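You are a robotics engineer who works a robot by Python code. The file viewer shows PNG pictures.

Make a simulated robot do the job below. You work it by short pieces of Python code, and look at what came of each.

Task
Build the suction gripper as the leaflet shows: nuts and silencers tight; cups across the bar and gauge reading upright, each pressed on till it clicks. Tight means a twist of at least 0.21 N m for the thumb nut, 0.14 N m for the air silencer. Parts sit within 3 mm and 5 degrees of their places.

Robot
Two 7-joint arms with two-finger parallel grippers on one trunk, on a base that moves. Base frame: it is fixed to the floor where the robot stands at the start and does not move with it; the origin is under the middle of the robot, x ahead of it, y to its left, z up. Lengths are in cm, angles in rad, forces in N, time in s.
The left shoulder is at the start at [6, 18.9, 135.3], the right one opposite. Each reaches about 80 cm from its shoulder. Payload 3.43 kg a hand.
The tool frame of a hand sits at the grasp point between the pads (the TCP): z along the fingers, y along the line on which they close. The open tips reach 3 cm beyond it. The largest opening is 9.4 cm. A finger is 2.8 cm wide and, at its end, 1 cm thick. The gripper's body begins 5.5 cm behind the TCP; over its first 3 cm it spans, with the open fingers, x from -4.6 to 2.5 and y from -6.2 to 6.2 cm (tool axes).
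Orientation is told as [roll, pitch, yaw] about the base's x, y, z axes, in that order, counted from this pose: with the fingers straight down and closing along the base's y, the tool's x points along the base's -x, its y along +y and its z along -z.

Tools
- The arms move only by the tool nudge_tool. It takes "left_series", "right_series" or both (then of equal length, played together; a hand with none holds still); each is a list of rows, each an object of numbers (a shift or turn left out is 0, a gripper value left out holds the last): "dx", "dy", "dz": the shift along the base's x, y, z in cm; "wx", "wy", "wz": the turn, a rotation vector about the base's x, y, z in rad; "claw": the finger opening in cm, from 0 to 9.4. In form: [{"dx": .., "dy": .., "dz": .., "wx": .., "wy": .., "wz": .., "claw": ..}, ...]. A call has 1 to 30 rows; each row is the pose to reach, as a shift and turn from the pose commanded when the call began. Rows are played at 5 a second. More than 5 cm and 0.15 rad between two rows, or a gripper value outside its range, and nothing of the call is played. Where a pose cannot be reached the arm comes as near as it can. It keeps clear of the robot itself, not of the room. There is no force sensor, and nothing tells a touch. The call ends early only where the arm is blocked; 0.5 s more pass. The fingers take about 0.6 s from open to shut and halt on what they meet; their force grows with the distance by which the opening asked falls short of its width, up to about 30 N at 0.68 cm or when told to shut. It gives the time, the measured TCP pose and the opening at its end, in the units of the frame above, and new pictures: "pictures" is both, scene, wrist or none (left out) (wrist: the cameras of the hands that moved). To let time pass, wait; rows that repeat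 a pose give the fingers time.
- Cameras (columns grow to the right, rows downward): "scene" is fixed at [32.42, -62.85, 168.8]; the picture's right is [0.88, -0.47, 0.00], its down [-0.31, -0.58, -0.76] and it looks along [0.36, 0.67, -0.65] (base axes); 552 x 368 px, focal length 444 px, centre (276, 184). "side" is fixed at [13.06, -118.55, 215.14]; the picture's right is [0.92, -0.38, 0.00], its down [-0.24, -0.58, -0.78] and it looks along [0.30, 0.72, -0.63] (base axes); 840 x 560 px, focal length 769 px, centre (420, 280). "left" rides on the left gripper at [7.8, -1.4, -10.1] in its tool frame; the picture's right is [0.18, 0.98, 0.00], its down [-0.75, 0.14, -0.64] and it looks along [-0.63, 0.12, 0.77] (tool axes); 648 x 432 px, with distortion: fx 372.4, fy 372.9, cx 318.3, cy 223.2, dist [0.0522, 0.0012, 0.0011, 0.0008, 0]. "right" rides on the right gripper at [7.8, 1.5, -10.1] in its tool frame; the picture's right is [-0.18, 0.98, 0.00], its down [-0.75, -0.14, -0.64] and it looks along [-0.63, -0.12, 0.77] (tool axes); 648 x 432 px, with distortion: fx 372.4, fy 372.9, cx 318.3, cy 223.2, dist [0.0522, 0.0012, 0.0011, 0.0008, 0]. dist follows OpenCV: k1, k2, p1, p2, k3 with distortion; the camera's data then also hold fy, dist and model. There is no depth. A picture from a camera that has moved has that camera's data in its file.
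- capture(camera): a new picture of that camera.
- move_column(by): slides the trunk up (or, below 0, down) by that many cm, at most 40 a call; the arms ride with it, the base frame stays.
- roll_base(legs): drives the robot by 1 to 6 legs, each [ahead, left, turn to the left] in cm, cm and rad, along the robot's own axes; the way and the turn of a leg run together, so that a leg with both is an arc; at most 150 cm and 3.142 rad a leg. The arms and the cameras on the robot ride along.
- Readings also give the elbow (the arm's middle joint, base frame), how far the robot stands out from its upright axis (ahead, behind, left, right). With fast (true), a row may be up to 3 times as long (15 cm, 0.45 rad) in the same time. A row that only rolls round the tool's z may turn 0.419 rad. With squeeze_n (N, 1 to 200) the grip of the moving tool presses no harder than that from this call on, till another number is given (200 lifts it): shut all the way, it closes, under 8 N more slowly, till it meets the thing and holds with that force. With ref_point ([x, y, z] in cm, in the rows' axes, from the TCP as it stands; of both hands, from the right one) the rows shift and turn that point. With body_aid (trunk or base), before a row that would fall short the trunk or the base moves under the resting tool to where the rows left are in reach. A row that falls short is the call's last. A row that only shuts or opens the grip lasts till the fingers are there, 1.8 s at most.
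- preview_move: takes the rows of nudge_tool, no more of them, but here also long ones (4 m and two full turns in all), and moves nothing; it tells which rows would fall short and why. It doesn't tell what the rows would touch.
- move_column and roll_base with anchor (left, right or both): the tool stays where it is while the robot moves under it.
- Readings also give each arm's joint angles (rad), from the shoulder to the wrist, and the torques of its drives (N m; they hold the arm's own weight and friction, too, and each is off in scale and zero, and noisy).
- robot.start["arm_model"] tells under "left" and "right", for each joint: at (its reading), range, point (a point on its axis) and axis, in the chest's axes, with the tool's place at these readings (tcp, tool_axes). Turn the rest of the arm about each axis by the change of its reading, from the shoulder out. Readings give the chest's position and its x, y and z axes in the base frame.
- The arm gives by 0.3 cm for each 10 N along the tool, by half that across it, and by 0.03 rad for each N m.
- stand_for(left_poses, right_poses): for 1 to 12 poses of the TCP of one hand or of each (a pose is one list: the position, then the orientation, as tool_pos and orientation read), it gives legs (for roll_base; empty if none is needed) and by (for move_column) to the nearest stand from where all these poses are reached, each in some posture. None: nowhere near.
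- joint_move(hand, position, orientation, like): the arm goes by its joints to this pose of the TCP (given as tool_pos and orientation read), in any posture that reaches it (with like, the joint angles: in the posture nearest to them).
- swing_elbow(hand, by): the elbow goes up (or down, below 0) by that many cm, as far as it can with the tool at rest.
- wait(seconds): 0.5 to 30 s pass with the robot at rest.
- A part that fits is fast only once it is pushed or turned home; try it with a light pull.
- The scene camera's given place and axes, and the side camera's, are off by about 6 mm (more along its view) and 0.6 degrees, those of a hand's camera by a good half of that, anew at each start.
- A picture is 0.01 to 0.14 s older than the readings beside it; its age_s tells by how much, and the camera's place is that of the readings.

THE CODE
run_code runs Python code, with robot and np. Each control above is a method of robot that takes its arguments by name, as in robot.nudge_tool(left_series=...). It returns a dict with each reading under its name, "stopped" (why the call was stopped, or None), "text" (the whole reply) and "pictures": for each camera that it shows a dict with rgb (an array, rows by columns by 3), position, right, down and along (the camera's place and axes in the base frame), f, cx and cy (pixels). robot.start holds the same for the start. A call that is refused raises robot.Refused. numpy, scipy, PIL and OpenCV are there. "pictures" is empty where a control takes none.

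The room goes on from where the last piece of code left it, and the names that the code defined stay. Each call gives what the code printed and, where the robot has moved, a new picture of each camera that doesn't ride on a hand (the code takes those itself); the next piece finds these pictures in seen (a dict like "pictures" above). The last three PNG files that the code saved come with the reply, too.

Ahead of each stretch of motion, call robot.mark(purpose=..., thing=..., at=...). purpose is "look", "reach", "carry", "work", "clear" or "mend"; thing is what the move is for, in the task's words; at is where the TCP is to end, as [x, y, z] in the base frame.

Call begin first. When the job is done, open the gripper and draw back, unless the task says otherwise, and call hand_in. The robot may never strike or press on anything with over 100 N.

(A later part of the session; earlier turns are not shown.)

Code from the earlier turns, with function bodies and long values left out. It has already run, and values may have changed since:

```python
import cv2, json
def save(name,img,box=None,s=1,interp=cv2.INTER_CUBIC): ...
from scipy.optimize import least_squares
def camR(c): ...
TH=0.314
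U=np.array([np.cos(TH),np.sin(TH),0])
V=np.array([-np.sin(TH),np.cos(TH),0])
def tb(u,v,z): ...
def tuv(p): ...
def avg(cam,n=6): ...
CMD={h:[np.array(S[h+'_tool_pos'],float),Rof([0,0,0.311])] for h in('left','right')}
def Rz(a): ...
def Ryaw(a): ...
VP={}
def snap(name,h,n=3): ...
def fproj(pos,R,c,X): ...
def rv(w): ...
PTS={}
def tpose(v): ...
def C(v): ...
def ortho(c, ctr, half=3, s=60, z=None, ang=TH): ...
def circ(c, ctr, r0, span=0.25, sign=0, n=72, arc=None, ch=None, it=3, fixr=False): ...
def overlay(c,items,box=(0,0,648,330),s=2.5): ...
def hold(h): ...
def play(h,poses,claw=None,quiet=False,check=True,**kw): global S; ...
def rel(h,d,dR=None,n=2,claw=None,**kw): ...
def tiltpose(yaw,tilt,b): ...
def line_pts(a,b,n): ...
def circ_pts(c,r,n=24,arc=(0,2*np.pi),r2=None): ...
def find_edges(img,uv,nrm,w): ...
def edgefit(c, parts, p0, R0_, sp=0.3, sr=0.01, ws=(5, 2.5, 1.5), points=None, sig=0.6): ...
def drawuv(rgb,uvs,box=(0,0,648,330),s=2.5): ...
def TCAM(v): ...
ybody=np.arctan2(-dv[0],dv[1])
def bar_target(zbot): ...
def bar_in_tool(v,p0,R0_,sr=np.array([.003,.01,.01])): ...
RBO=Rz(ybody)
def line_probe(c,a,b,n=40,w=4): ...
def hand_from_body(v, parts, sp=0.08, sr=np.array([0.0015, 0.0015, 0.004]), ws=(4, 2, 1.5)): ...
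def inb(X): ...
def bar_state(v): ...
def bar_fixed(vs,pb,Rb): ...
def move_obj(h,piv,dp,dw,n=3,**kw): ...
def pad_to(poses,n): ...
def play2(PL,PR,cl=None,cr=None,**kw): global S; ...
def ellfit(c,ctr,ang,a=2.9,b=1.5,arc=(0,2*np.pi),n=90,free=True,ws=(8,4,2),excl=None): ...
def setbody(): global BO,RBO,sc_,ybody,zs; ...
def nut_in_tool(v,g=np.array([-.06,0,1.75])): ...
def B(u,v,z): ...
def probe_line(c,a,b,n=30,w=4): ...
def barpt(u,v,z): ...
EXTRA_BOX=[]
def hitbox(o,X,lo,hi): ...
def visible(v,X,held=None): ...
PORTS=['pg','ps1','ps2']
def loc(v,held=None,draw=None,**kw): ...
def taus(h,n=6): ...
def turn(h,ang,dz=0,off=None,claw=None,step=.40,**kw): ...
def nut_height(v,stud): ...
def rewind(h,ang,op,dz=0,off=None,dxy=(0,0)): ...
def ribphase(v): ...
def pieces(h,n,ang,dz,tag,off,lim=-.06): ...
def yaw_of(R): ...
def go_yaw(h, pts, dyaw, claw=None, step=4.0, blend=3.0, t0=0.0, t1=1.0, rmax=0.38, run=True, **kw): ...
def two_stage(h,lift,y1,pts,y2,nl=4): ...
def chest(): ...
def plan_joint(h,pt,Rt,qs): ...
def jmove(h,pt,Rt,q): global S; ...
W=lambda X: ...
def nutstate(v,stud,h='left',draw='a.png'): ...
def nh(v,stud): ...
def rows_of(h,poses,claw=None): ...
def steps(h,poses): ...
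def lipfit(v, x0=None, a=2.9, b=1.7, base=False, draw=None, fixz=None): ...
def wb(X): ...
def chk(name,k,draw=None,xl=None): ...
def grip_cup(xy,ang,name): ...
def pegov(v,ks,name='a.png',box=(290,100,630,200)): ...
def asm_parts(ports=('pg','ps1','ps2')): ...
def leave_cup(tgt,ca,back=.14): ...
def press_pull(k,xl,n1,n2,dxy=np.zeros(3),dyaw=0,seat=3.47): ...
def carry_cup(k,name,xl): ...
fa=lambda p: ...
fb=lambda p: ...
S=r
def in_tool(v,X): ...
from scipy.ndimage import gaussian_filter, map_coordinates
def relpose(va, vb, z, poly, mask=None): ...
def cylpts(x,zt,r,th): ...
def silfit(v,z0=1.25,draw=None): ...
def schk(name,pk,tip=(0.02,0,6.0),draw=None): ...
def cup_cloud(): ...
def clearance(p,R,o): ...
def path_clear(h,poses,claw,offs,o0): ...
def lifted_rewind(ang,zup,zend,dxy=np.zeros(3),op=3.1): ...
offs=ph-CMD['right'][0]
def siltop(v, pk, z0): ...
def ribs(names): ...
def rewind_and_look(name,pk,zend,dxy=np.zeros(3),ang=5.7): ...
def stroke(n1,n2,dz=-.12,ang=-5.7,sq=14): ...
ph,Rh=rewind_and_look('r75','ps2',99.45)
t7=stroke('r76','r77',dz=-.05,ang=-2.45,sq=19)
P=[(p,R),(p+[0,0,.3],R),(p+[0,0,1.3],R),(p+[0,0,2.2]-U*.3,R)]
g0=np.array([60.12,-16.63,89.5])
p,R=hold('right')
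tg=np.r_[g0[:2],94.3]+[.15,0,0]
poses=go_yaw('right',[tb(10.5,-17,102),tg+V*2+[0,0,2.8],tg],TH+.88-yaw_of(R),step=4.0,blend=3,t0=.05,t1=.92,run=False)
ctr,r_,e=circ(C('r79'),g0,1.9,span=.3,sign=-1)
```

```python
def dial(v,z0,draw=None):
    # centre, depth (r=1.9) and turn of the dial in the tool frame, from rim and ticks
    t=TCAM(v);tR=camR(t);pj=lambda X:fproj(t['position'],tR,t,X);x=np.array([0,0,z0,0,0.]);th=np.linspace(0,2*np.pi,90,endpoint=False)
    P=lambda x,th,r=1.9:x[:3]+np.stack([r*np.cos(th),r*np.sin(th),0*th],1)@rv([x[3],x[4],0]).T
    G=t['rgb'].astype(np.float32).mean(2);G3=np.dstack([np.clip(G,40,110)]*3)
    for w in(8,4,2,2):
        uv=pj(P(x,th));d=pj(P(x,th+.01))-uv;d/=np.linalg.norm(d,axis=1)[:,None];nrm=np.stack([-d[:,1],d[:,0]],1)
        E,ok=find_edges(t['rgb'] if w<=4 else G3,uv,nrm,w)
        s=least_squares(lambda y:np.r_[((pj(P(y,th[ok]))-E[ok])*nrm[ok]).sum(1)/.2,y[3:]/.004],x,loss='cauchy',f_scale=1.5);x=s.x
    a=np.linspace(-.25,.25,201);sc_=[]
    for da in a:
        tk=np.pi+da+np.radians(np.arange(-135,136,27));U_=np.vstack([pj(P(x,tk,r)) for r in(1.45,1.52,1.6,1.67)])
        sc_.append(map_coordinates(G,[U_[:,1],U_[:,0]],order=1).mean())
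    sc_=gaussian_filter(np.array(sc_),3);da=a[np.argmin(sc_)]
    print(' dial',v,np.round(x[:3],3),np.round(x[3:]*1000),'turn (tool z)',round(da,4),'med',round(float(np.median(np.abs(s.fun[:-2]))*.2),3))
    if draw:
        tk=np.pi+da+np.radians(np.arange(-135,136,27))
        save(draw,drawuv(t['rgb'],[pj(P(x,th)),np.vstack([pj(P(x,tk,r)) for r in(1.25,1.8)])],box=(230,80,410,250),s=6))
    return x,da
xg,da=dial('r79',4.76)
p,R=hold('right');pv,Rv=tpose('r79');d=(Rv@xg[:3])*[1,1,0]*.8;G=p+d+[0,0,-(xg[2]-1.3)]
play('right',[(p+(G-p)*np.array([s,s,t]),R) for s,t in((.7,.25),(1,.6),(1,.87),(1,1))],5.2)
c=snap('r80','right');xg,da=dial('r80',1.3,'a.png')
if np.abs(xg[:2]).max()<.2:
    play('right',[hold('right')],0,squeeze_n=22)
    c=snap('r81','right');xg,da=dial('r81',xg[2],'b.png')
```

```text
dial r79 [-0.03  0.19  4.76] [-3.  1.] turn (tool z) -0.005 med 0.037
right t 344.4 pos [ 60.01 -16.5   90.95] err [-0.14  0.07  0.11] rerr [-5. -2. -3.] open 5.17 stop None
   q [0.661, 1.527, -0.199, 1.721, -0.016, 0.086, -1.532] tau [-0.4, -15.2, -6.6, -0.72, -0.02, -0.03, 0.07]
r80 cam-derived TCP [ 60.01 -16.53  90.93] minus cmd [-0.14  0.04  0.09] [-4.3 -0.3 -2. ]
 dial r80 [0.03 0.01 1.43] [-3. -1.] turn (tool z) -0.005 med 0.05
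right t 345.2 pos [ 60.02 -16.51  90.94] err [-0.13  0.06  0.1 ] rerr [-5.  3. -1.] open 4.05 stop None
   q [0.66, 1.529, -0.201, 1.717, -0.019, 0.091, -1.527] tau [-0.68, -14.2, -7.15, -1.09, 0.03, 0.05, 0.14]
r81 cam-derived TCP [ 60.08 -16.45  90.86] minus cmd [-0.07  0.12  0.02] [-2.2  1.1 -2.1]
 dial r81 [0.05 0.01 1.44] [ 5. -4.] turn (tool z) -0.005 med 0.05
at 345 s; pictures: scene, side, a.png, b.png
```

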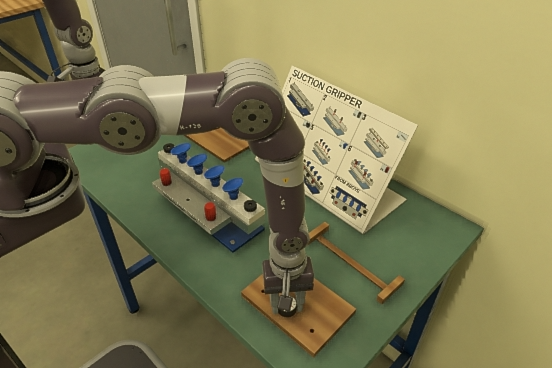

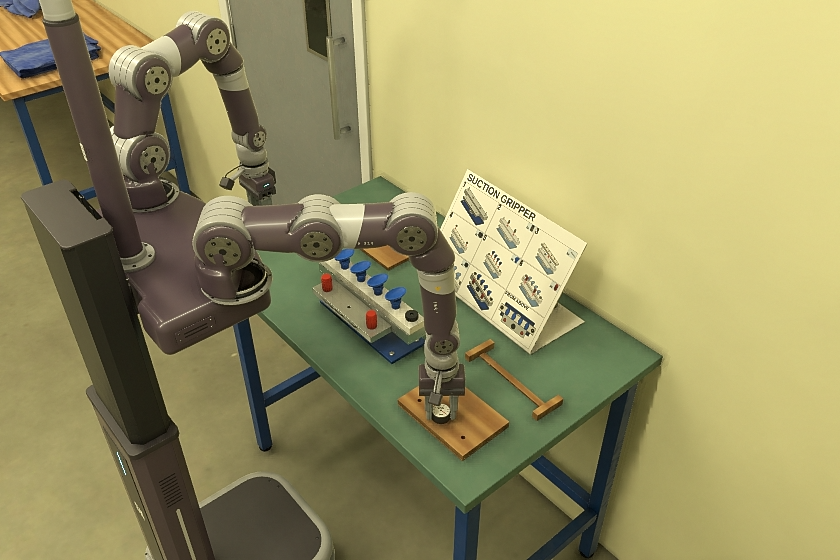

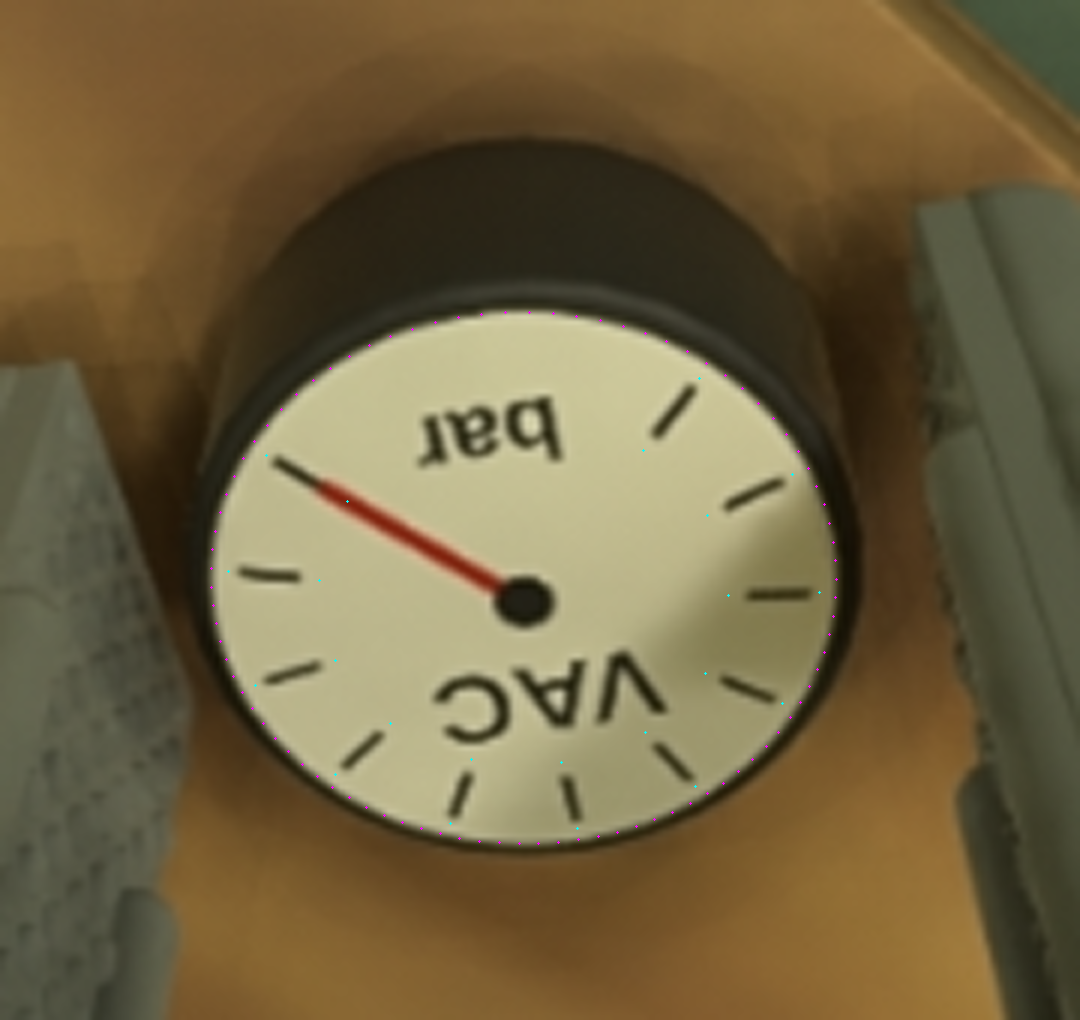

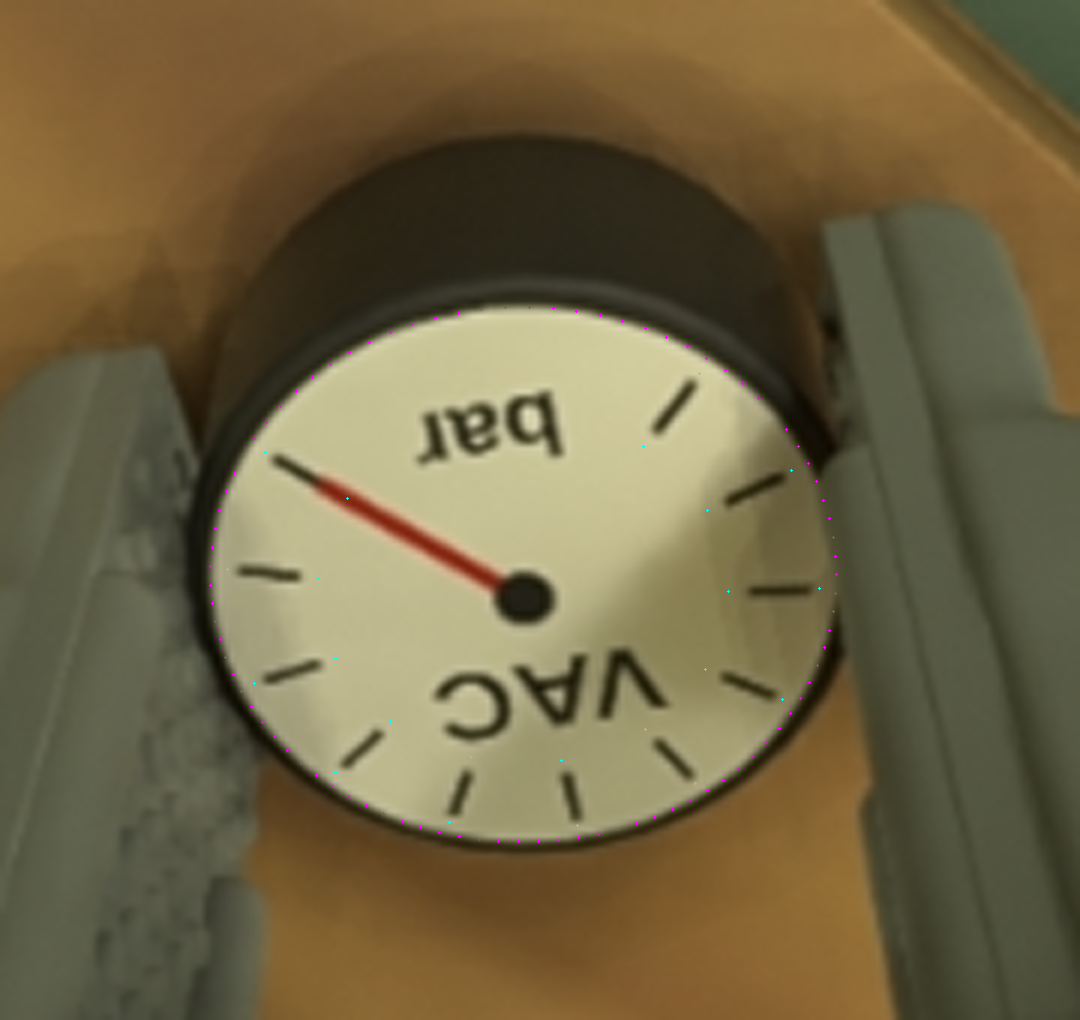

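```python
p,R=hold('right');YG=ybody+da   # tool z points down: a turn da about it is -da about the world's z
YG=ybody+da+.002;TIPG=(.05,.01,5.3)
hv=np.r_[PTS['pg'][:2],99.9]+.12*U-.04*V-(Ryaw(YG)@np.array(TIPG))*[1,1,0]
poses=go_yaw('right',[p+[0,0,5],tb(7.6,-19,101.3),tb(7.6,-5,101.6),hv+[0,0,1.2],hv],YG-yaw_of(R),step=4.0,blend=2.5,t0=.1,t1=.8,run=False)
print(steps('right',poses),min(path_clear('right',poses,4.1,offs,4.1)),[np.round(tuv(q[0]),1) for q in poses[-7:]])
robot.mark(purpose='carry',thing='gauge',at=[float(a) for a in np.r_[PTS['pg'][:2],97.9]])
play('right',poses)
GB=([-2.2,-2.2,1.3],[2.2,2.2,4.0])
def gchk(name,draw='a.png'):
    c=snap(name,'right');VP[name]['cmd']=None
    ph,Rh=loc(name,GB,draw,sp=.2);x,d_=dial(name,1.44)
    e=ph+Rh@np.array([x[0],x[1],5.0])-PTS['pg']
    print('  tip-port (body)',np.round(RBO.T@e,3),'face over shelf',round(ph[2]-x[2]-PTS['pg'][2],3),'hand-cmd',np.round(RBO.T@(ph-CMD['right'][0]),3),'tilt',np.round(Rh[:2,2]*1000),'dial turn deg',round(np.degrees(yaw_of(Rh)-d_-ybody),2))
    return ph,Rh,e
ph,Rh,e=gchk('r82')
sc=avg('scene',6);sd=avg('side',6)
save('b.png',np.hstack([cv2.resize(sc['rgb'][170:215,165:210],None,fx=14,fy=14,interpolation=cv2.INTER_CUBIC),cv2.resize(sd['rgb'][275:320,325:370],None,fx=14,fy=14,interpolation=cv2.INTER_CUBIC)]))
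```

```text
[(1.9, 0.0), (3.31, 0.047), (3.71, 0.085), (3.91, 0.101), (3.91, 0.111), (3.9, 0.116), (3.86, 0.115), (3.9, 0.109), (3.9, 0.097), (3.74, 0.079), (3.83, 0.025), (2.69, 0.0), (1.07, 0.0)] 2.04 [array([  7.6, -16.4, 101.4]), array([  7.6, -12.5, 101.4]), array([  7.6,  -8.6, 101.5]), array([  8.1,  -4.9, 101.5]), array([ 10.4,  -1.8, 101.3]), array([ 12.2,   0.1, 100.9]), array([12.5,  0.5, 99.9])]
right t 348.8 pos [ 51.29  18.61 100.06] err [-0.06 -0.02  0.16] rerr [2. 1. 0.] open 4.04 stop None
   q [-0.372, 1.161, -0.068, 2.014, 0.019, 0.03, 0.349] tau [-0.02, -13.27, -6.38, -1.13, -0.03, -0.02, 0.12]
r82 cam-derived TCP [ 51.15  18.81 100.  ] minus cmd [-0.2   0.18  0.1 ] [1.4 1.3 1. ]
  hand fit n 101 / 102 med 0.2 d [ 0.11 -0.02  0.04] [0.6 2.3 0.7] sd [0.02 0.02 0.02] [1.5 3.3 0.8]
 dial r82 [0.03 0.01 1.44] [ 4. -2.] turn (tool z) -0.005 med 0.049
  tip-port (body) [0.14 0.05 1.32] face over shelf 4.876 hand-cmd [-0.    0.07  0.17] tilt [-1.  3.] dial turn deg 0.19
at 349 s; pictures: scene, side, a.png, b.png
```

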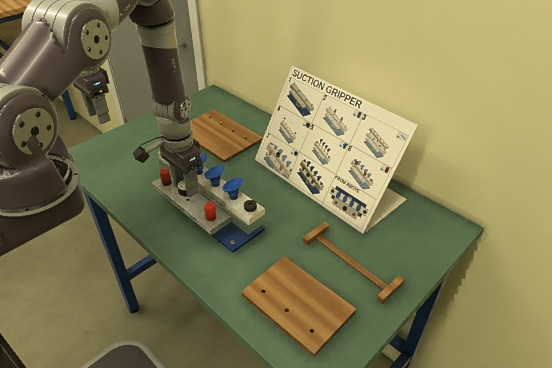

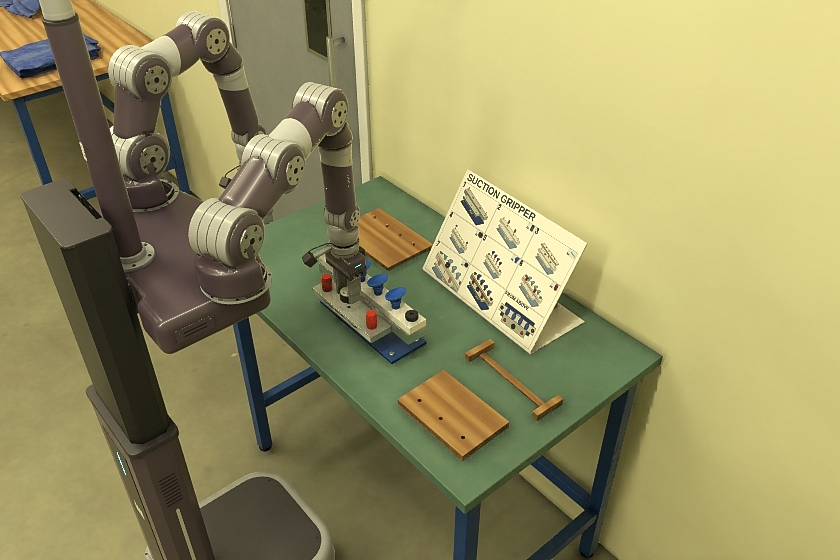

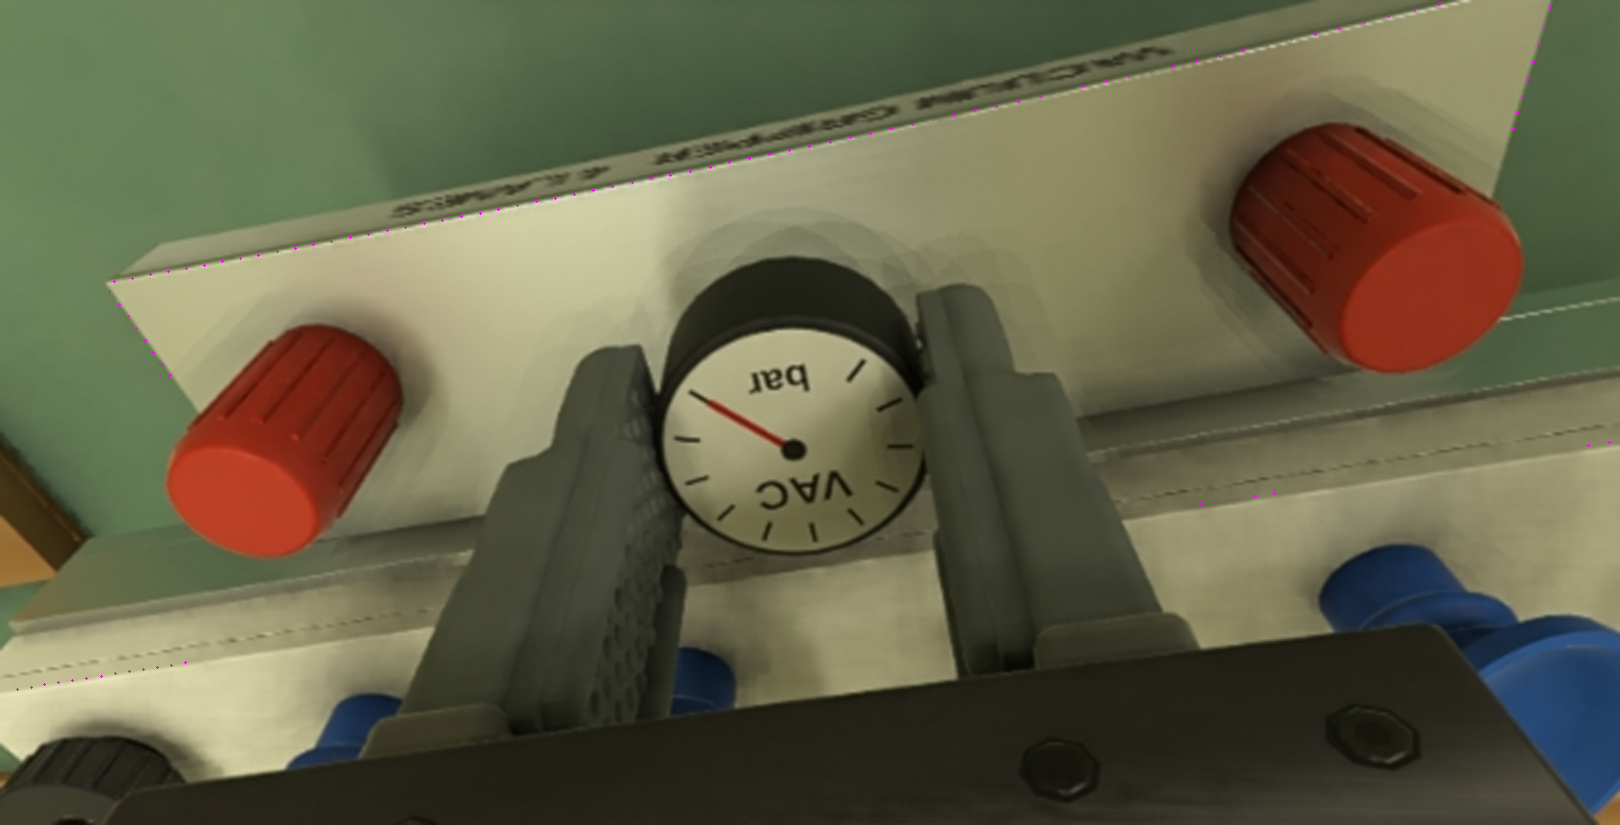

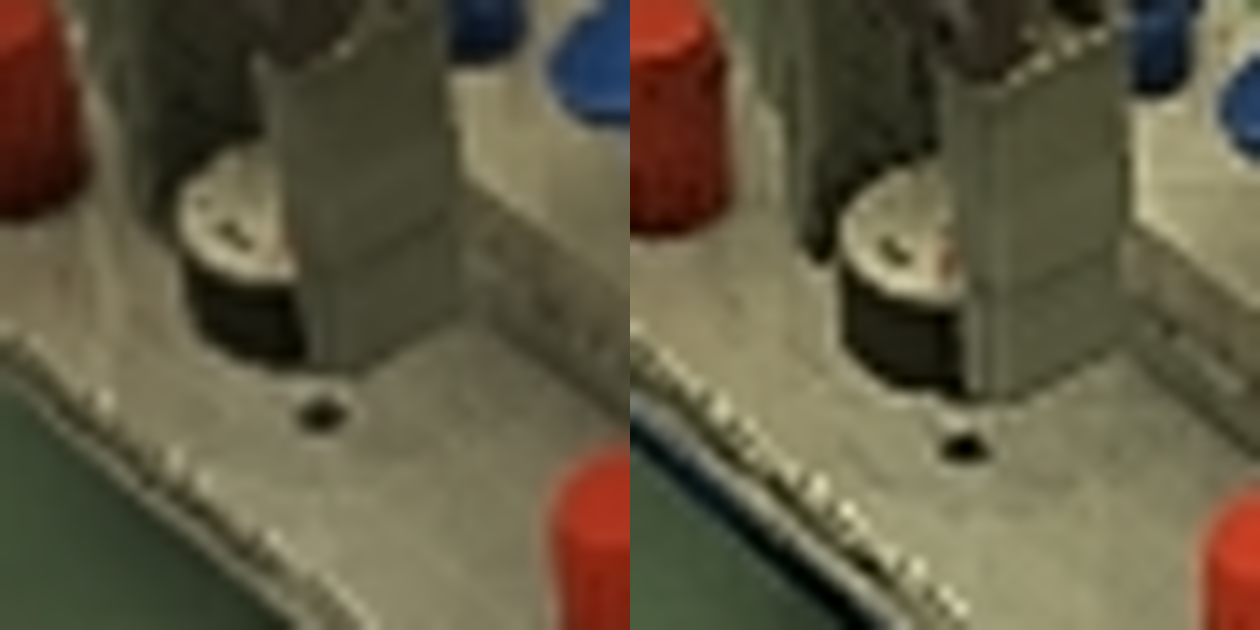

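```python
def sil_ref(v,draw=None):
    # port place in the tool frame from the two silencers' top faces
    t=TCAM(v);tR=camR(t);p,R=tpose(v);pj=lambda X:fproj(t['position'],tR,t,(X-p)@R);th=np.linspace(0,2*np.pi,60,endpoint=False)
    ring=np.stack([1.025*np.cos(th),1.025*np.sin(th),0*th],1);T=np.stack([-np.sin(th),np.cos(th),0*th],1)
    def X(d): return np.vstack([PTS['pg']+d[:3]+Rz(d[3])@(PTS[k]-PTS['pg'])+[0,0,4.0+s*d[4]]+ring for k,s in(('ps1',1),('ps2',-1))])
    d=np.zeros(5);TT=np.vstack([T,T]);I=t['rgb'].astype(np.float32)
    for w in(3,2,1.5):
        uv=pj(X(d));tt=pj(X(d)+.01*TT)-uv;tt/=np.linalg.norm(tt,axis=1)[:,None];nrm=np.stack([-tt[:,1],tt[:,0]],1)
        E,ok=find_edges(np.dstack([I[...,0]]*3),uv,nrm,w)
        s=least_squares(lambda y:np.r_[((pj(X(y))-E)*nrm).sum(1)[ok]/.3,y[4]/.03],d,loss='cauchy');d=s.x
    print('  silencer ref shift (body)',np.round(RBO.T@d[:3],3),np.round(d[3:],4),'med',round(float(np.median(np.abs(s.fun))*.3),2))
    if draw: save(draw,drawuv(t['rgb'],[pj(X(d))]))
    return d
d=sil_ref('r82','a.png')
print('tip-port by silencers',RBO.T@(e-d[:3]))
```

```text
silencer ref shift (body) [-0.02 -0.43  0.07] [0.05 0.69] med 0.39
tip-port by silencers [0.15 0.48 1.25]
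at 349 s; pictures: a.png
```

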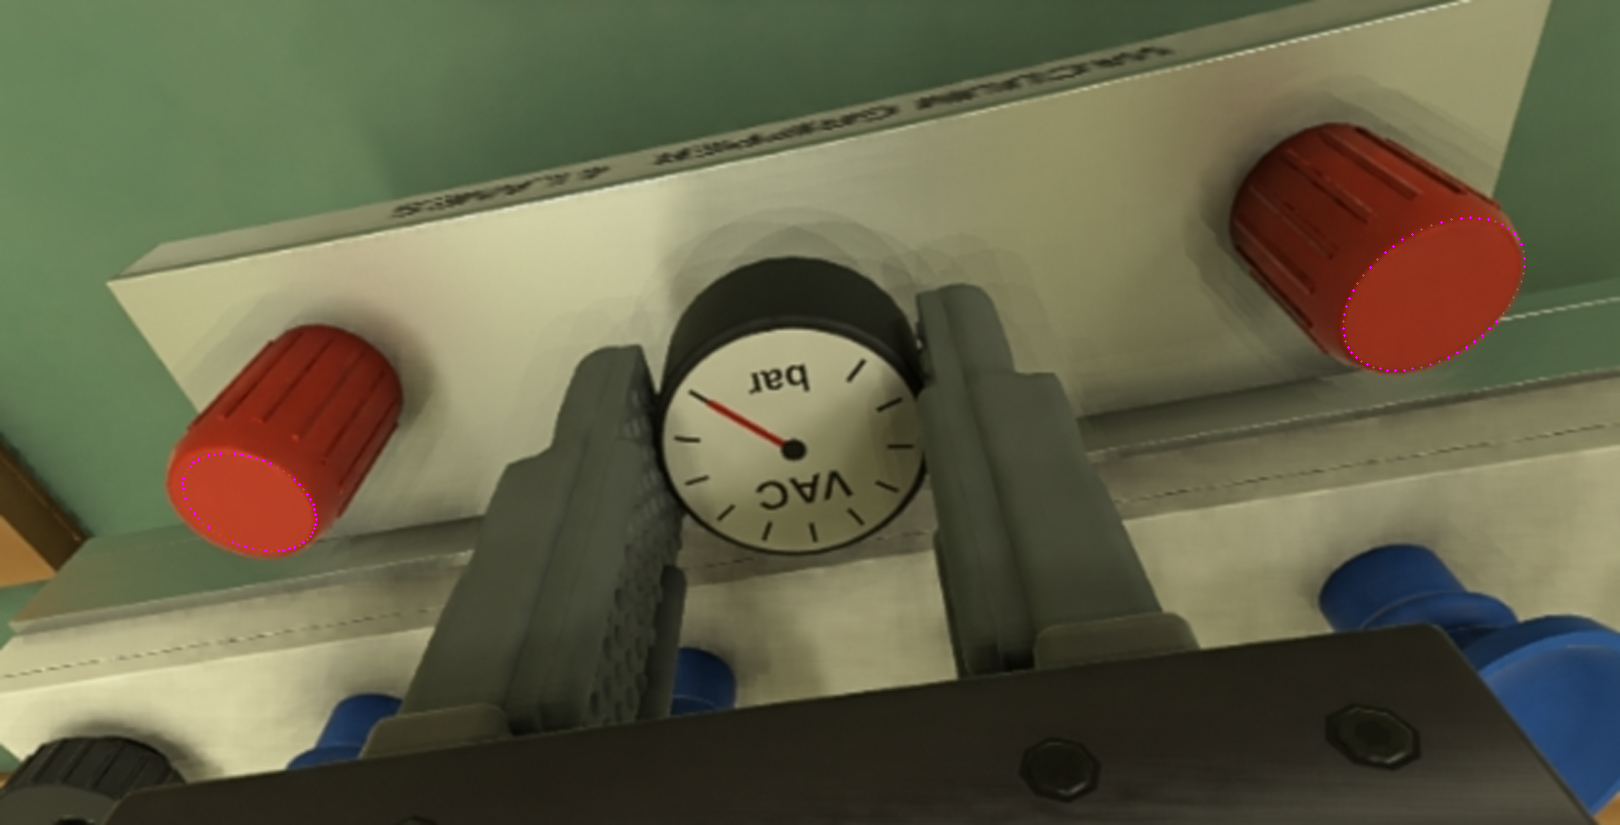

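```python
def silov(v,name='a.png'):
    c=C(v);it=[]
    for k in('ps1','ps2'): it+=[(PTS[k]+[0,0,4.0],1.025,(0,255,255)),(PTS[k]+[0,0,0.05],1.18,(255,255,0))]
    a=overlay(c,it,box=(55,115,175,235),s=6);b=overlay(c,it,box=(485,40,615,160),s=6)
    save(name,np.hstack([a,b]))
silov('r82')
```

```text
at 349 s; pictures: a.png
```

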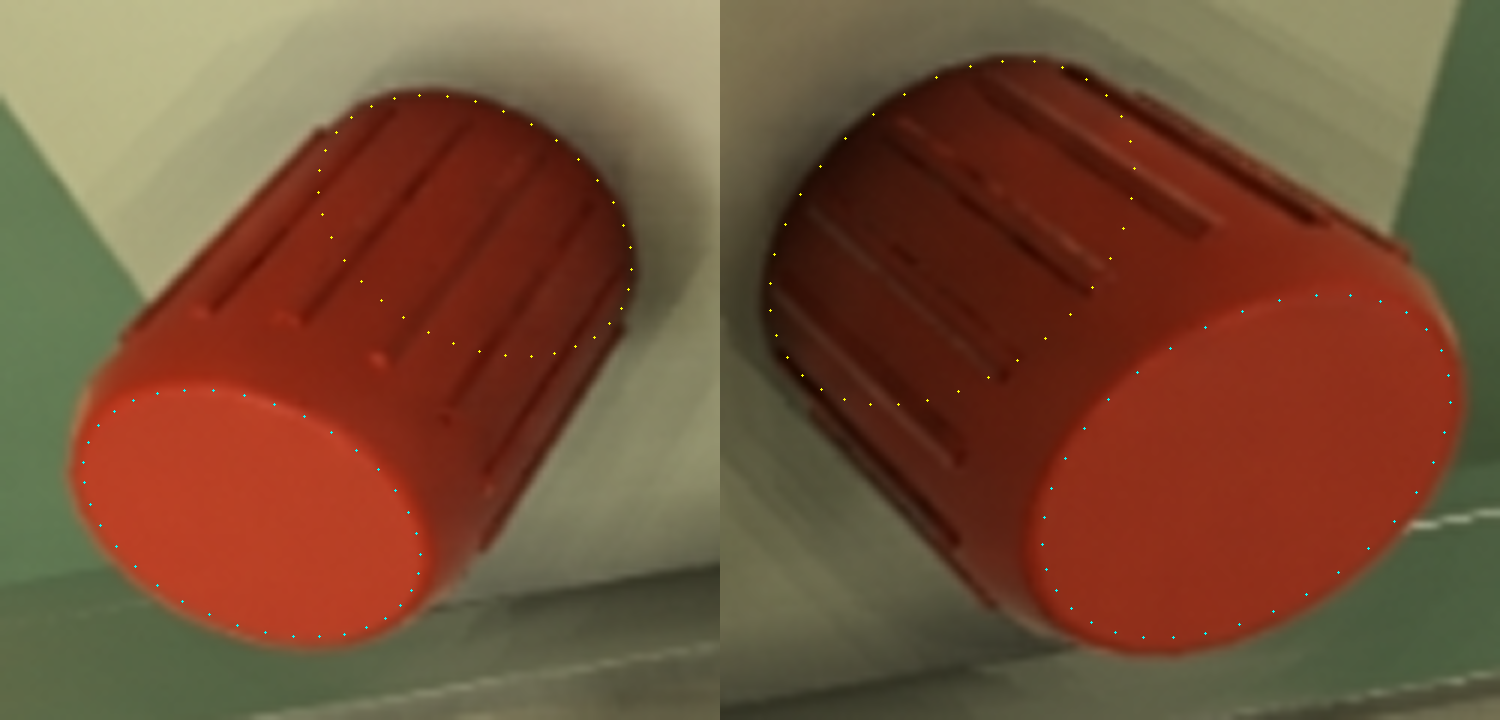

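```python
p,R=hold('right');d=-.11*U-.01*V
play('right',[(p+d+[0,0,-.45],R),(p+d+[0,0,-.85],R)])
ph,Rh,e=gchk('r83')
sc=avg('scene',6);sd=avg('side',6)
save('b.png',np.hstack([cv2.resize(sc['rgb'][170:215,165:210],None,fx=14,fy=14,interpolation=cv2.INTER_CUBIC),cv2.resize(sd['rgb'][275:320,325:370],None,fx=14,fy=14,interpolation=cv2.INTER_CUBIC)]))
```

```text
right t 349.6 pos [51.13 18.61 99.26] err [-0.12  0.02  0.21] rerr [2. 1. 0.] open 4.04 stop None
   q [-0.374, 1.185, -0.061, 1.998, 0.024, 0.016, 0.346] tau [-0.48, -13.62, -6.17, -0.58, 0.1, -0.07, 0.02]
r83 cam-derived TCP [51.16 18.76 99.02] minus cmd [-0.09  0.18 -0.03] [2.2 1.6 0.5]
  hand fit n 111 / 111 med 0.22 d [ 0.08 -0.05  0.  ] [-0.3  6.7  1.8] sd [0.03 0.02 0.01] [1.5 5.  0.8]
 dial r83 [0.03 0.01 1.44] [ 5. -2.] turn (tool z) -0.005 med 0.041
  tip-port (body) [-0.01  0.03  0.39] face over shelf 3.951 hand-cmd [-0.01  0.06  0.09] tilt [-6.  2.] dial turn deg 0.24
at 350 s; pictures: scene, side, a.png, b.png
```

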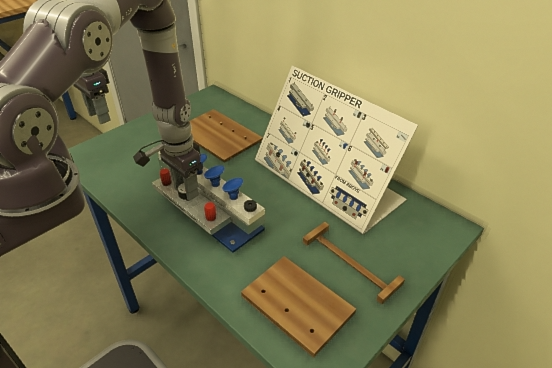

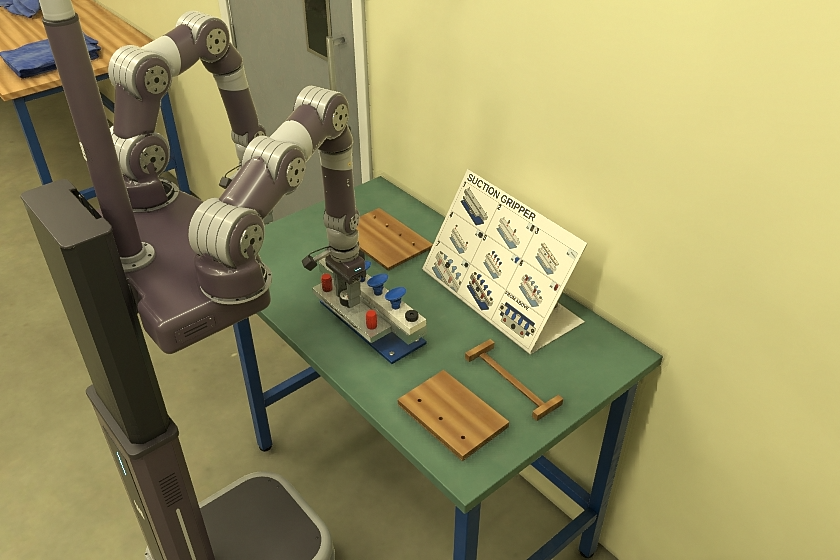

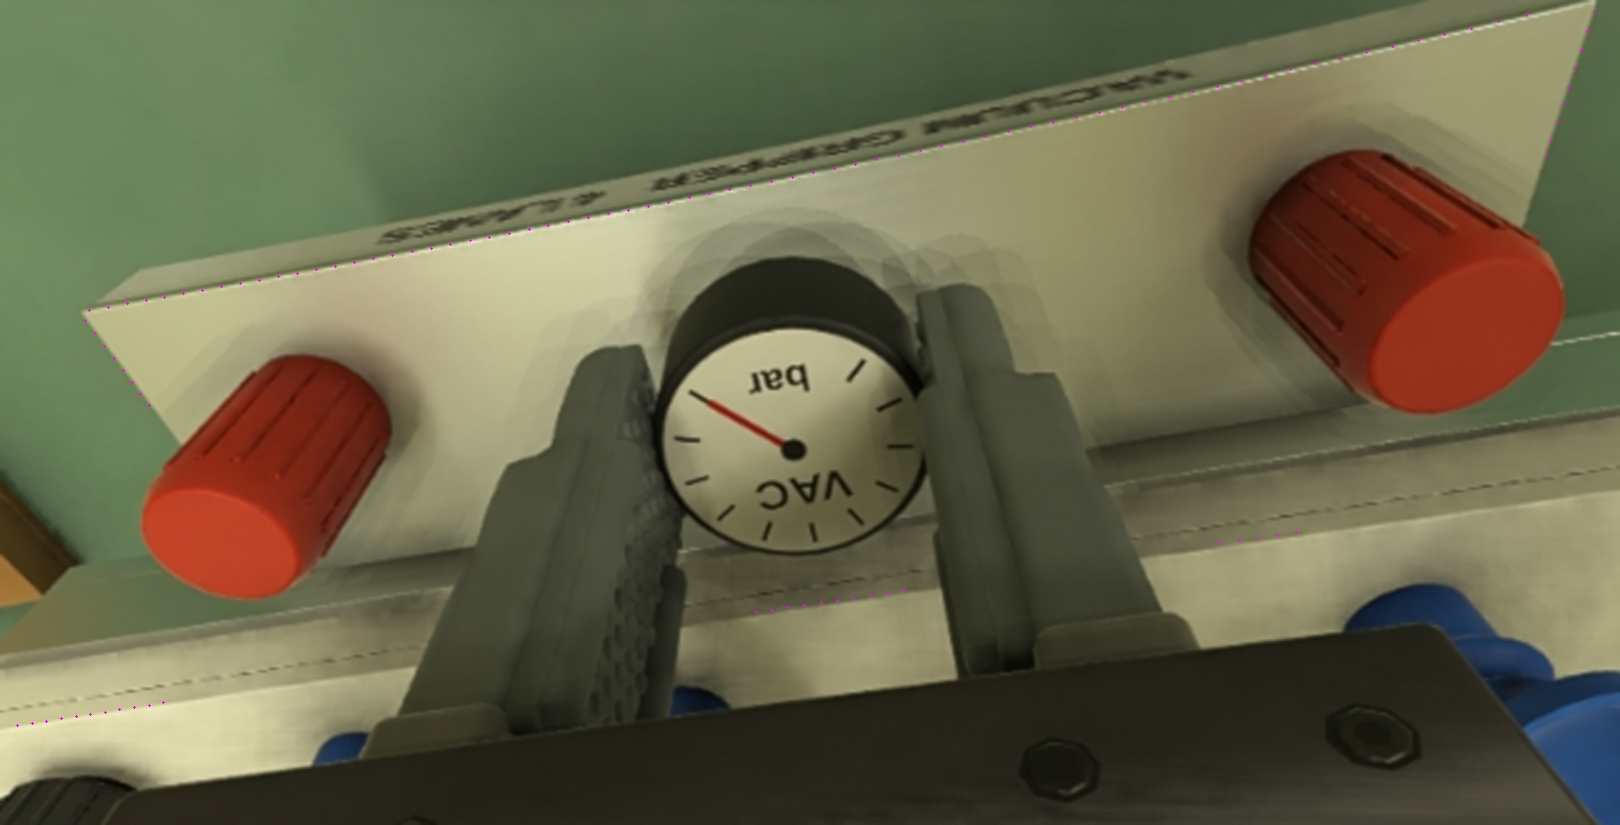

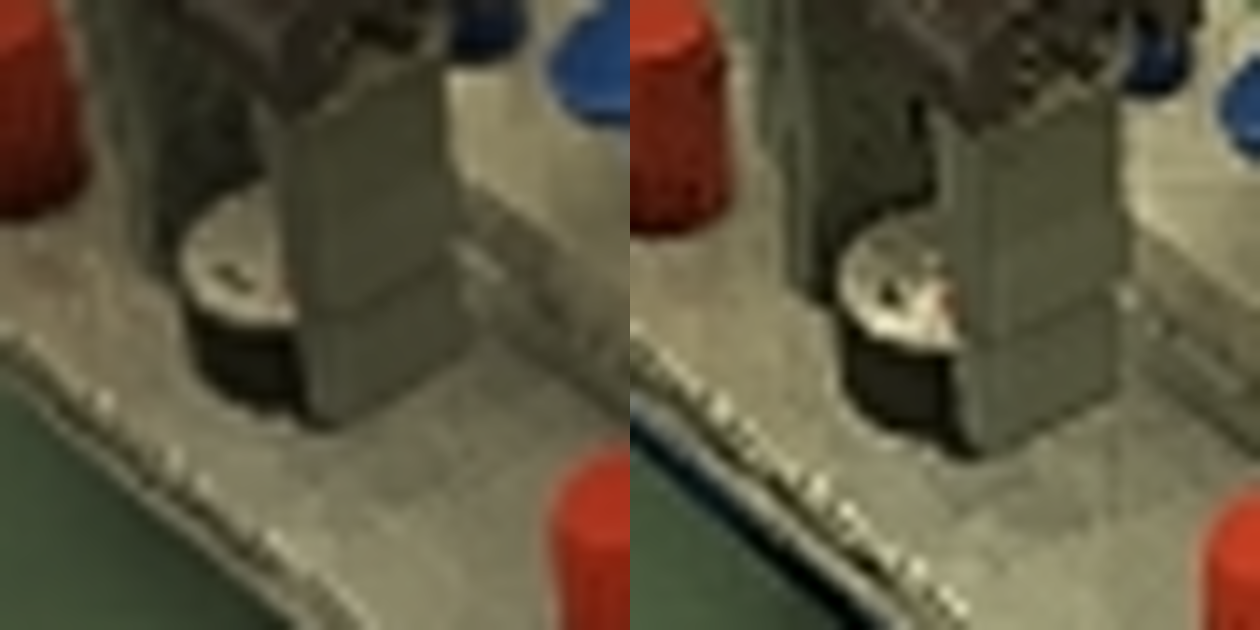

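```python
p,R=hold('right');d=-.01*V
play('right',[(p+d+[0,0,-.3],R),(p+d+[0,0,-.55],R),(p+d+[0,0,-.75],R)])
ph,Rh,e=gchk('r84')
```

```text
right t 350.5 pos [51.11 18.58 98.59] err [-0.15  0.    0.29] rerr [ 2. -3.  2.] open 4.04 stop None
   q [-0.372, 1.203, -0.054, 1.984, 0.031, 0.0, 0.339] tau [-0.83, -13.57, -6.56, 0.11, -0.04, 0.06, 0.13]
r84 cam-derived TCP [51.02 18.64 98.48] minus cmd [-0.24  0.06  0.18] [ 3.  -0.8  0.5]
  hand fit n 98 / 99 med 0.15 d [ 0.04  0.06 -0.09] [-8.   1.  -2.1] sd [0.02 0.06 0.01] [4.8 2.  1.6]
 dial r84 [0.04 0.02 1.43] [ 4. -0.] turn (tool z) -0.005 med 0.039
  tip-port (body) [-0.08  0.06 -0.31] face over shelf 3.259 hand-cmd [-0.11  0.14  0.15] tilt [ 3. -5.] dial turn deg 0.08
at 351 s; pictures: scene, side, a.png
```

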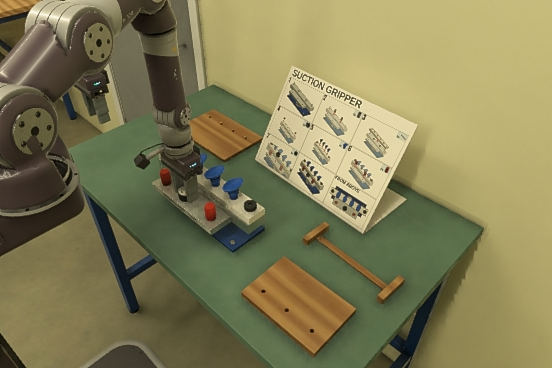

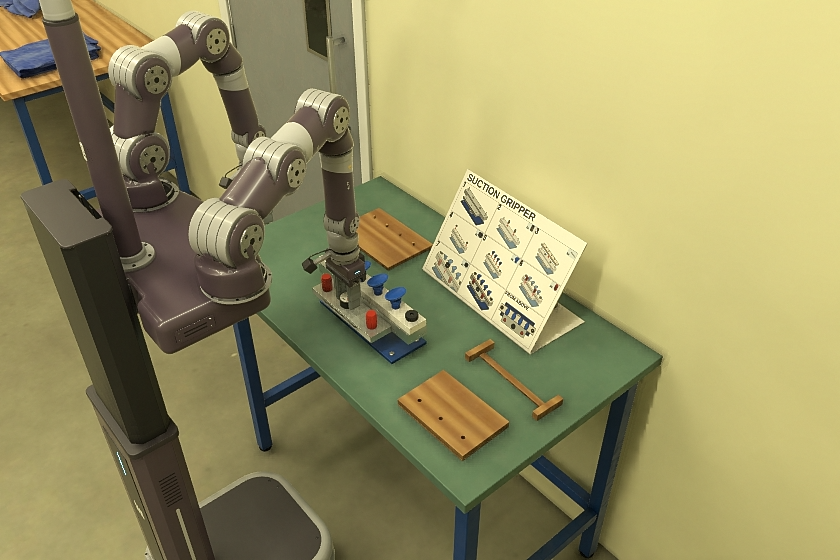

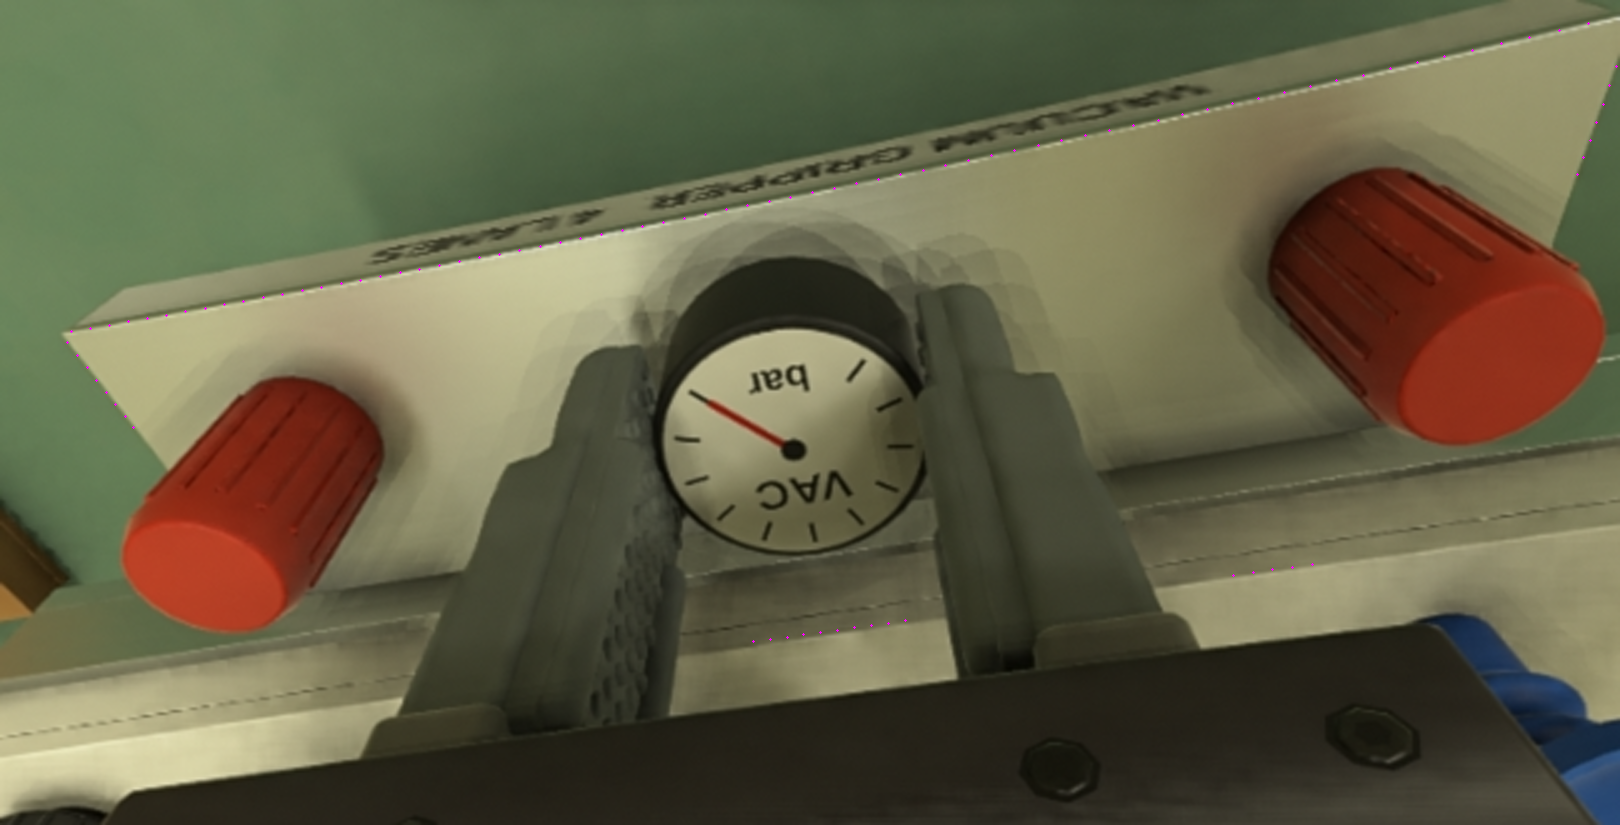

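```python
robot.mark(purpose='work',thing='gauge',at=[float(a) for a in np.r_[PTS['pg'][:2],97.9]])
p,R=hold('right');d=.04*U-.02*V
play('right',[(p+d+[0,0,-.2],R),(p+d+[0,0,-.42],R)])
ph,Rh,e=gchk('r85')
```

```text
right t 351.3 pos [51.17 18.48 97.92] err [-0.13 -0.09  0.04] rerr [2. 1. 0.] open 4.05 stop None
   q [-0.372, 1.216, -0.047, 1.965, 0.04, 0.003, 0.33] tau [-0.57, -14.35, -7.1, -0.49, -0.02, -0.1, 0.13]
r85 cam-derived TCP [51.16 18.66 97.9 ] minus cmd [-0.14  0.09  0.02] [1.3 0.2 1.5]
  hand fit n 77 / 77 med 0.08 d [0.02 0.02 0.03] [-0.   0.   0.7] sd [0.01 0.02 0.02] [1.5 1.5 0.7]
 dial r85 [0.03 0.01 1.44] [ 3. -2.] turn (tool z) -0.005 med 0.047
  tip-port (body) [-0.02 -0.01 -0.81] face over shelf 2.742 hand-cmd [-0.1   0.06  0.06] tilt [2. 2.] dial turn deg 0.21
at 351 s; pictures: scene, side, a.png
```

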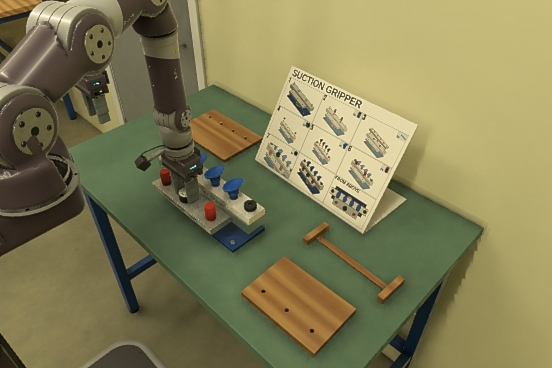

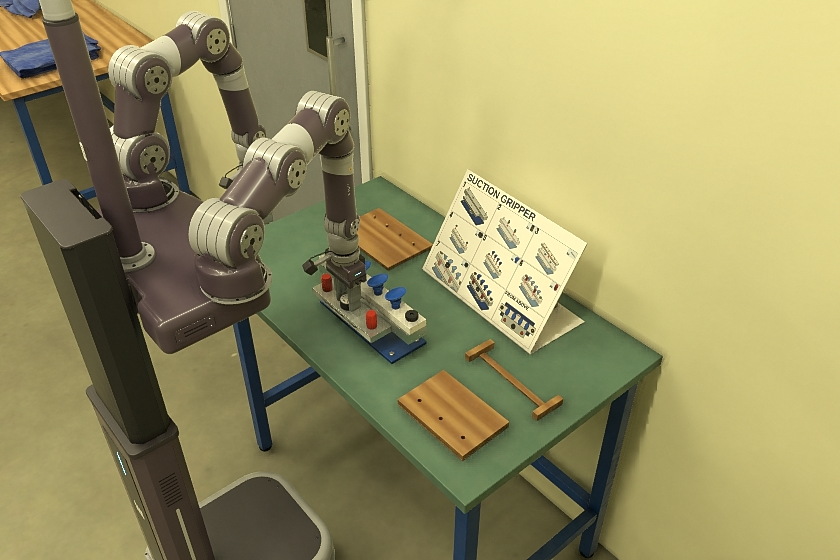

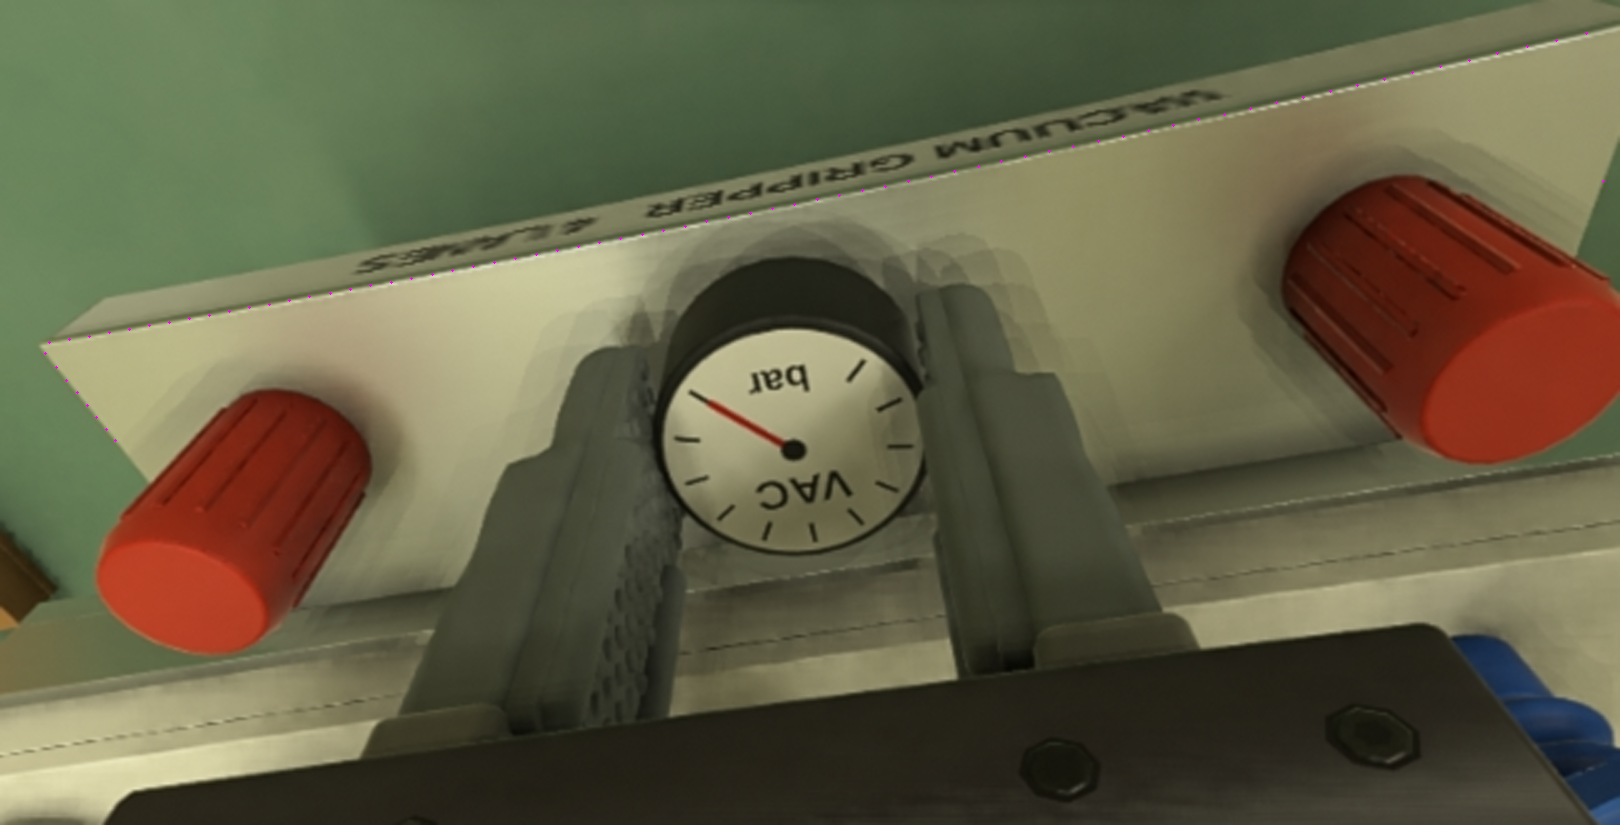

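```python
rel('right',[0,0,-.65],n=3)
ph1,Rh,e=gchk('r86')
```

```text
right t 352.1 pos [51.16 18.48 97.92] err [-0.14 -0.09  0.69] rerr [ 1. -1.  0.] open 4.02 stop None
   q [-0.37, 1.22, -0.045, 1.957, 0.031, 0.007, 0.337] tau [0.18, -8.28, -3.61, -1.04, -0.04, -0.83, -0.01]
r86 cam-derived TCP [51.16 18.65 97.9 ] minus cmd [-0.14  0.09  0.67] [ 1.6 -1.1  1.7]
  hand fit n 77 / 77 med 0.08 d [0.03 0.04 0.01] [0.  0.  0.5] sd [0.01 0.02 0.02] [1.5 1.5 0.7]
 dial r86 [0.03 0.01 1.45] [2. 1.] turn (tool z) -0.005 med 0.057
  tip-port (body) [-0.   -0.01 -0.83] face over shelf 2.726 hand-cmd [-0.1   0.07  0.69] tilt [4. 2.] dial turn deg 0.2
at 352 s; pictures: scene, side, a.png
```

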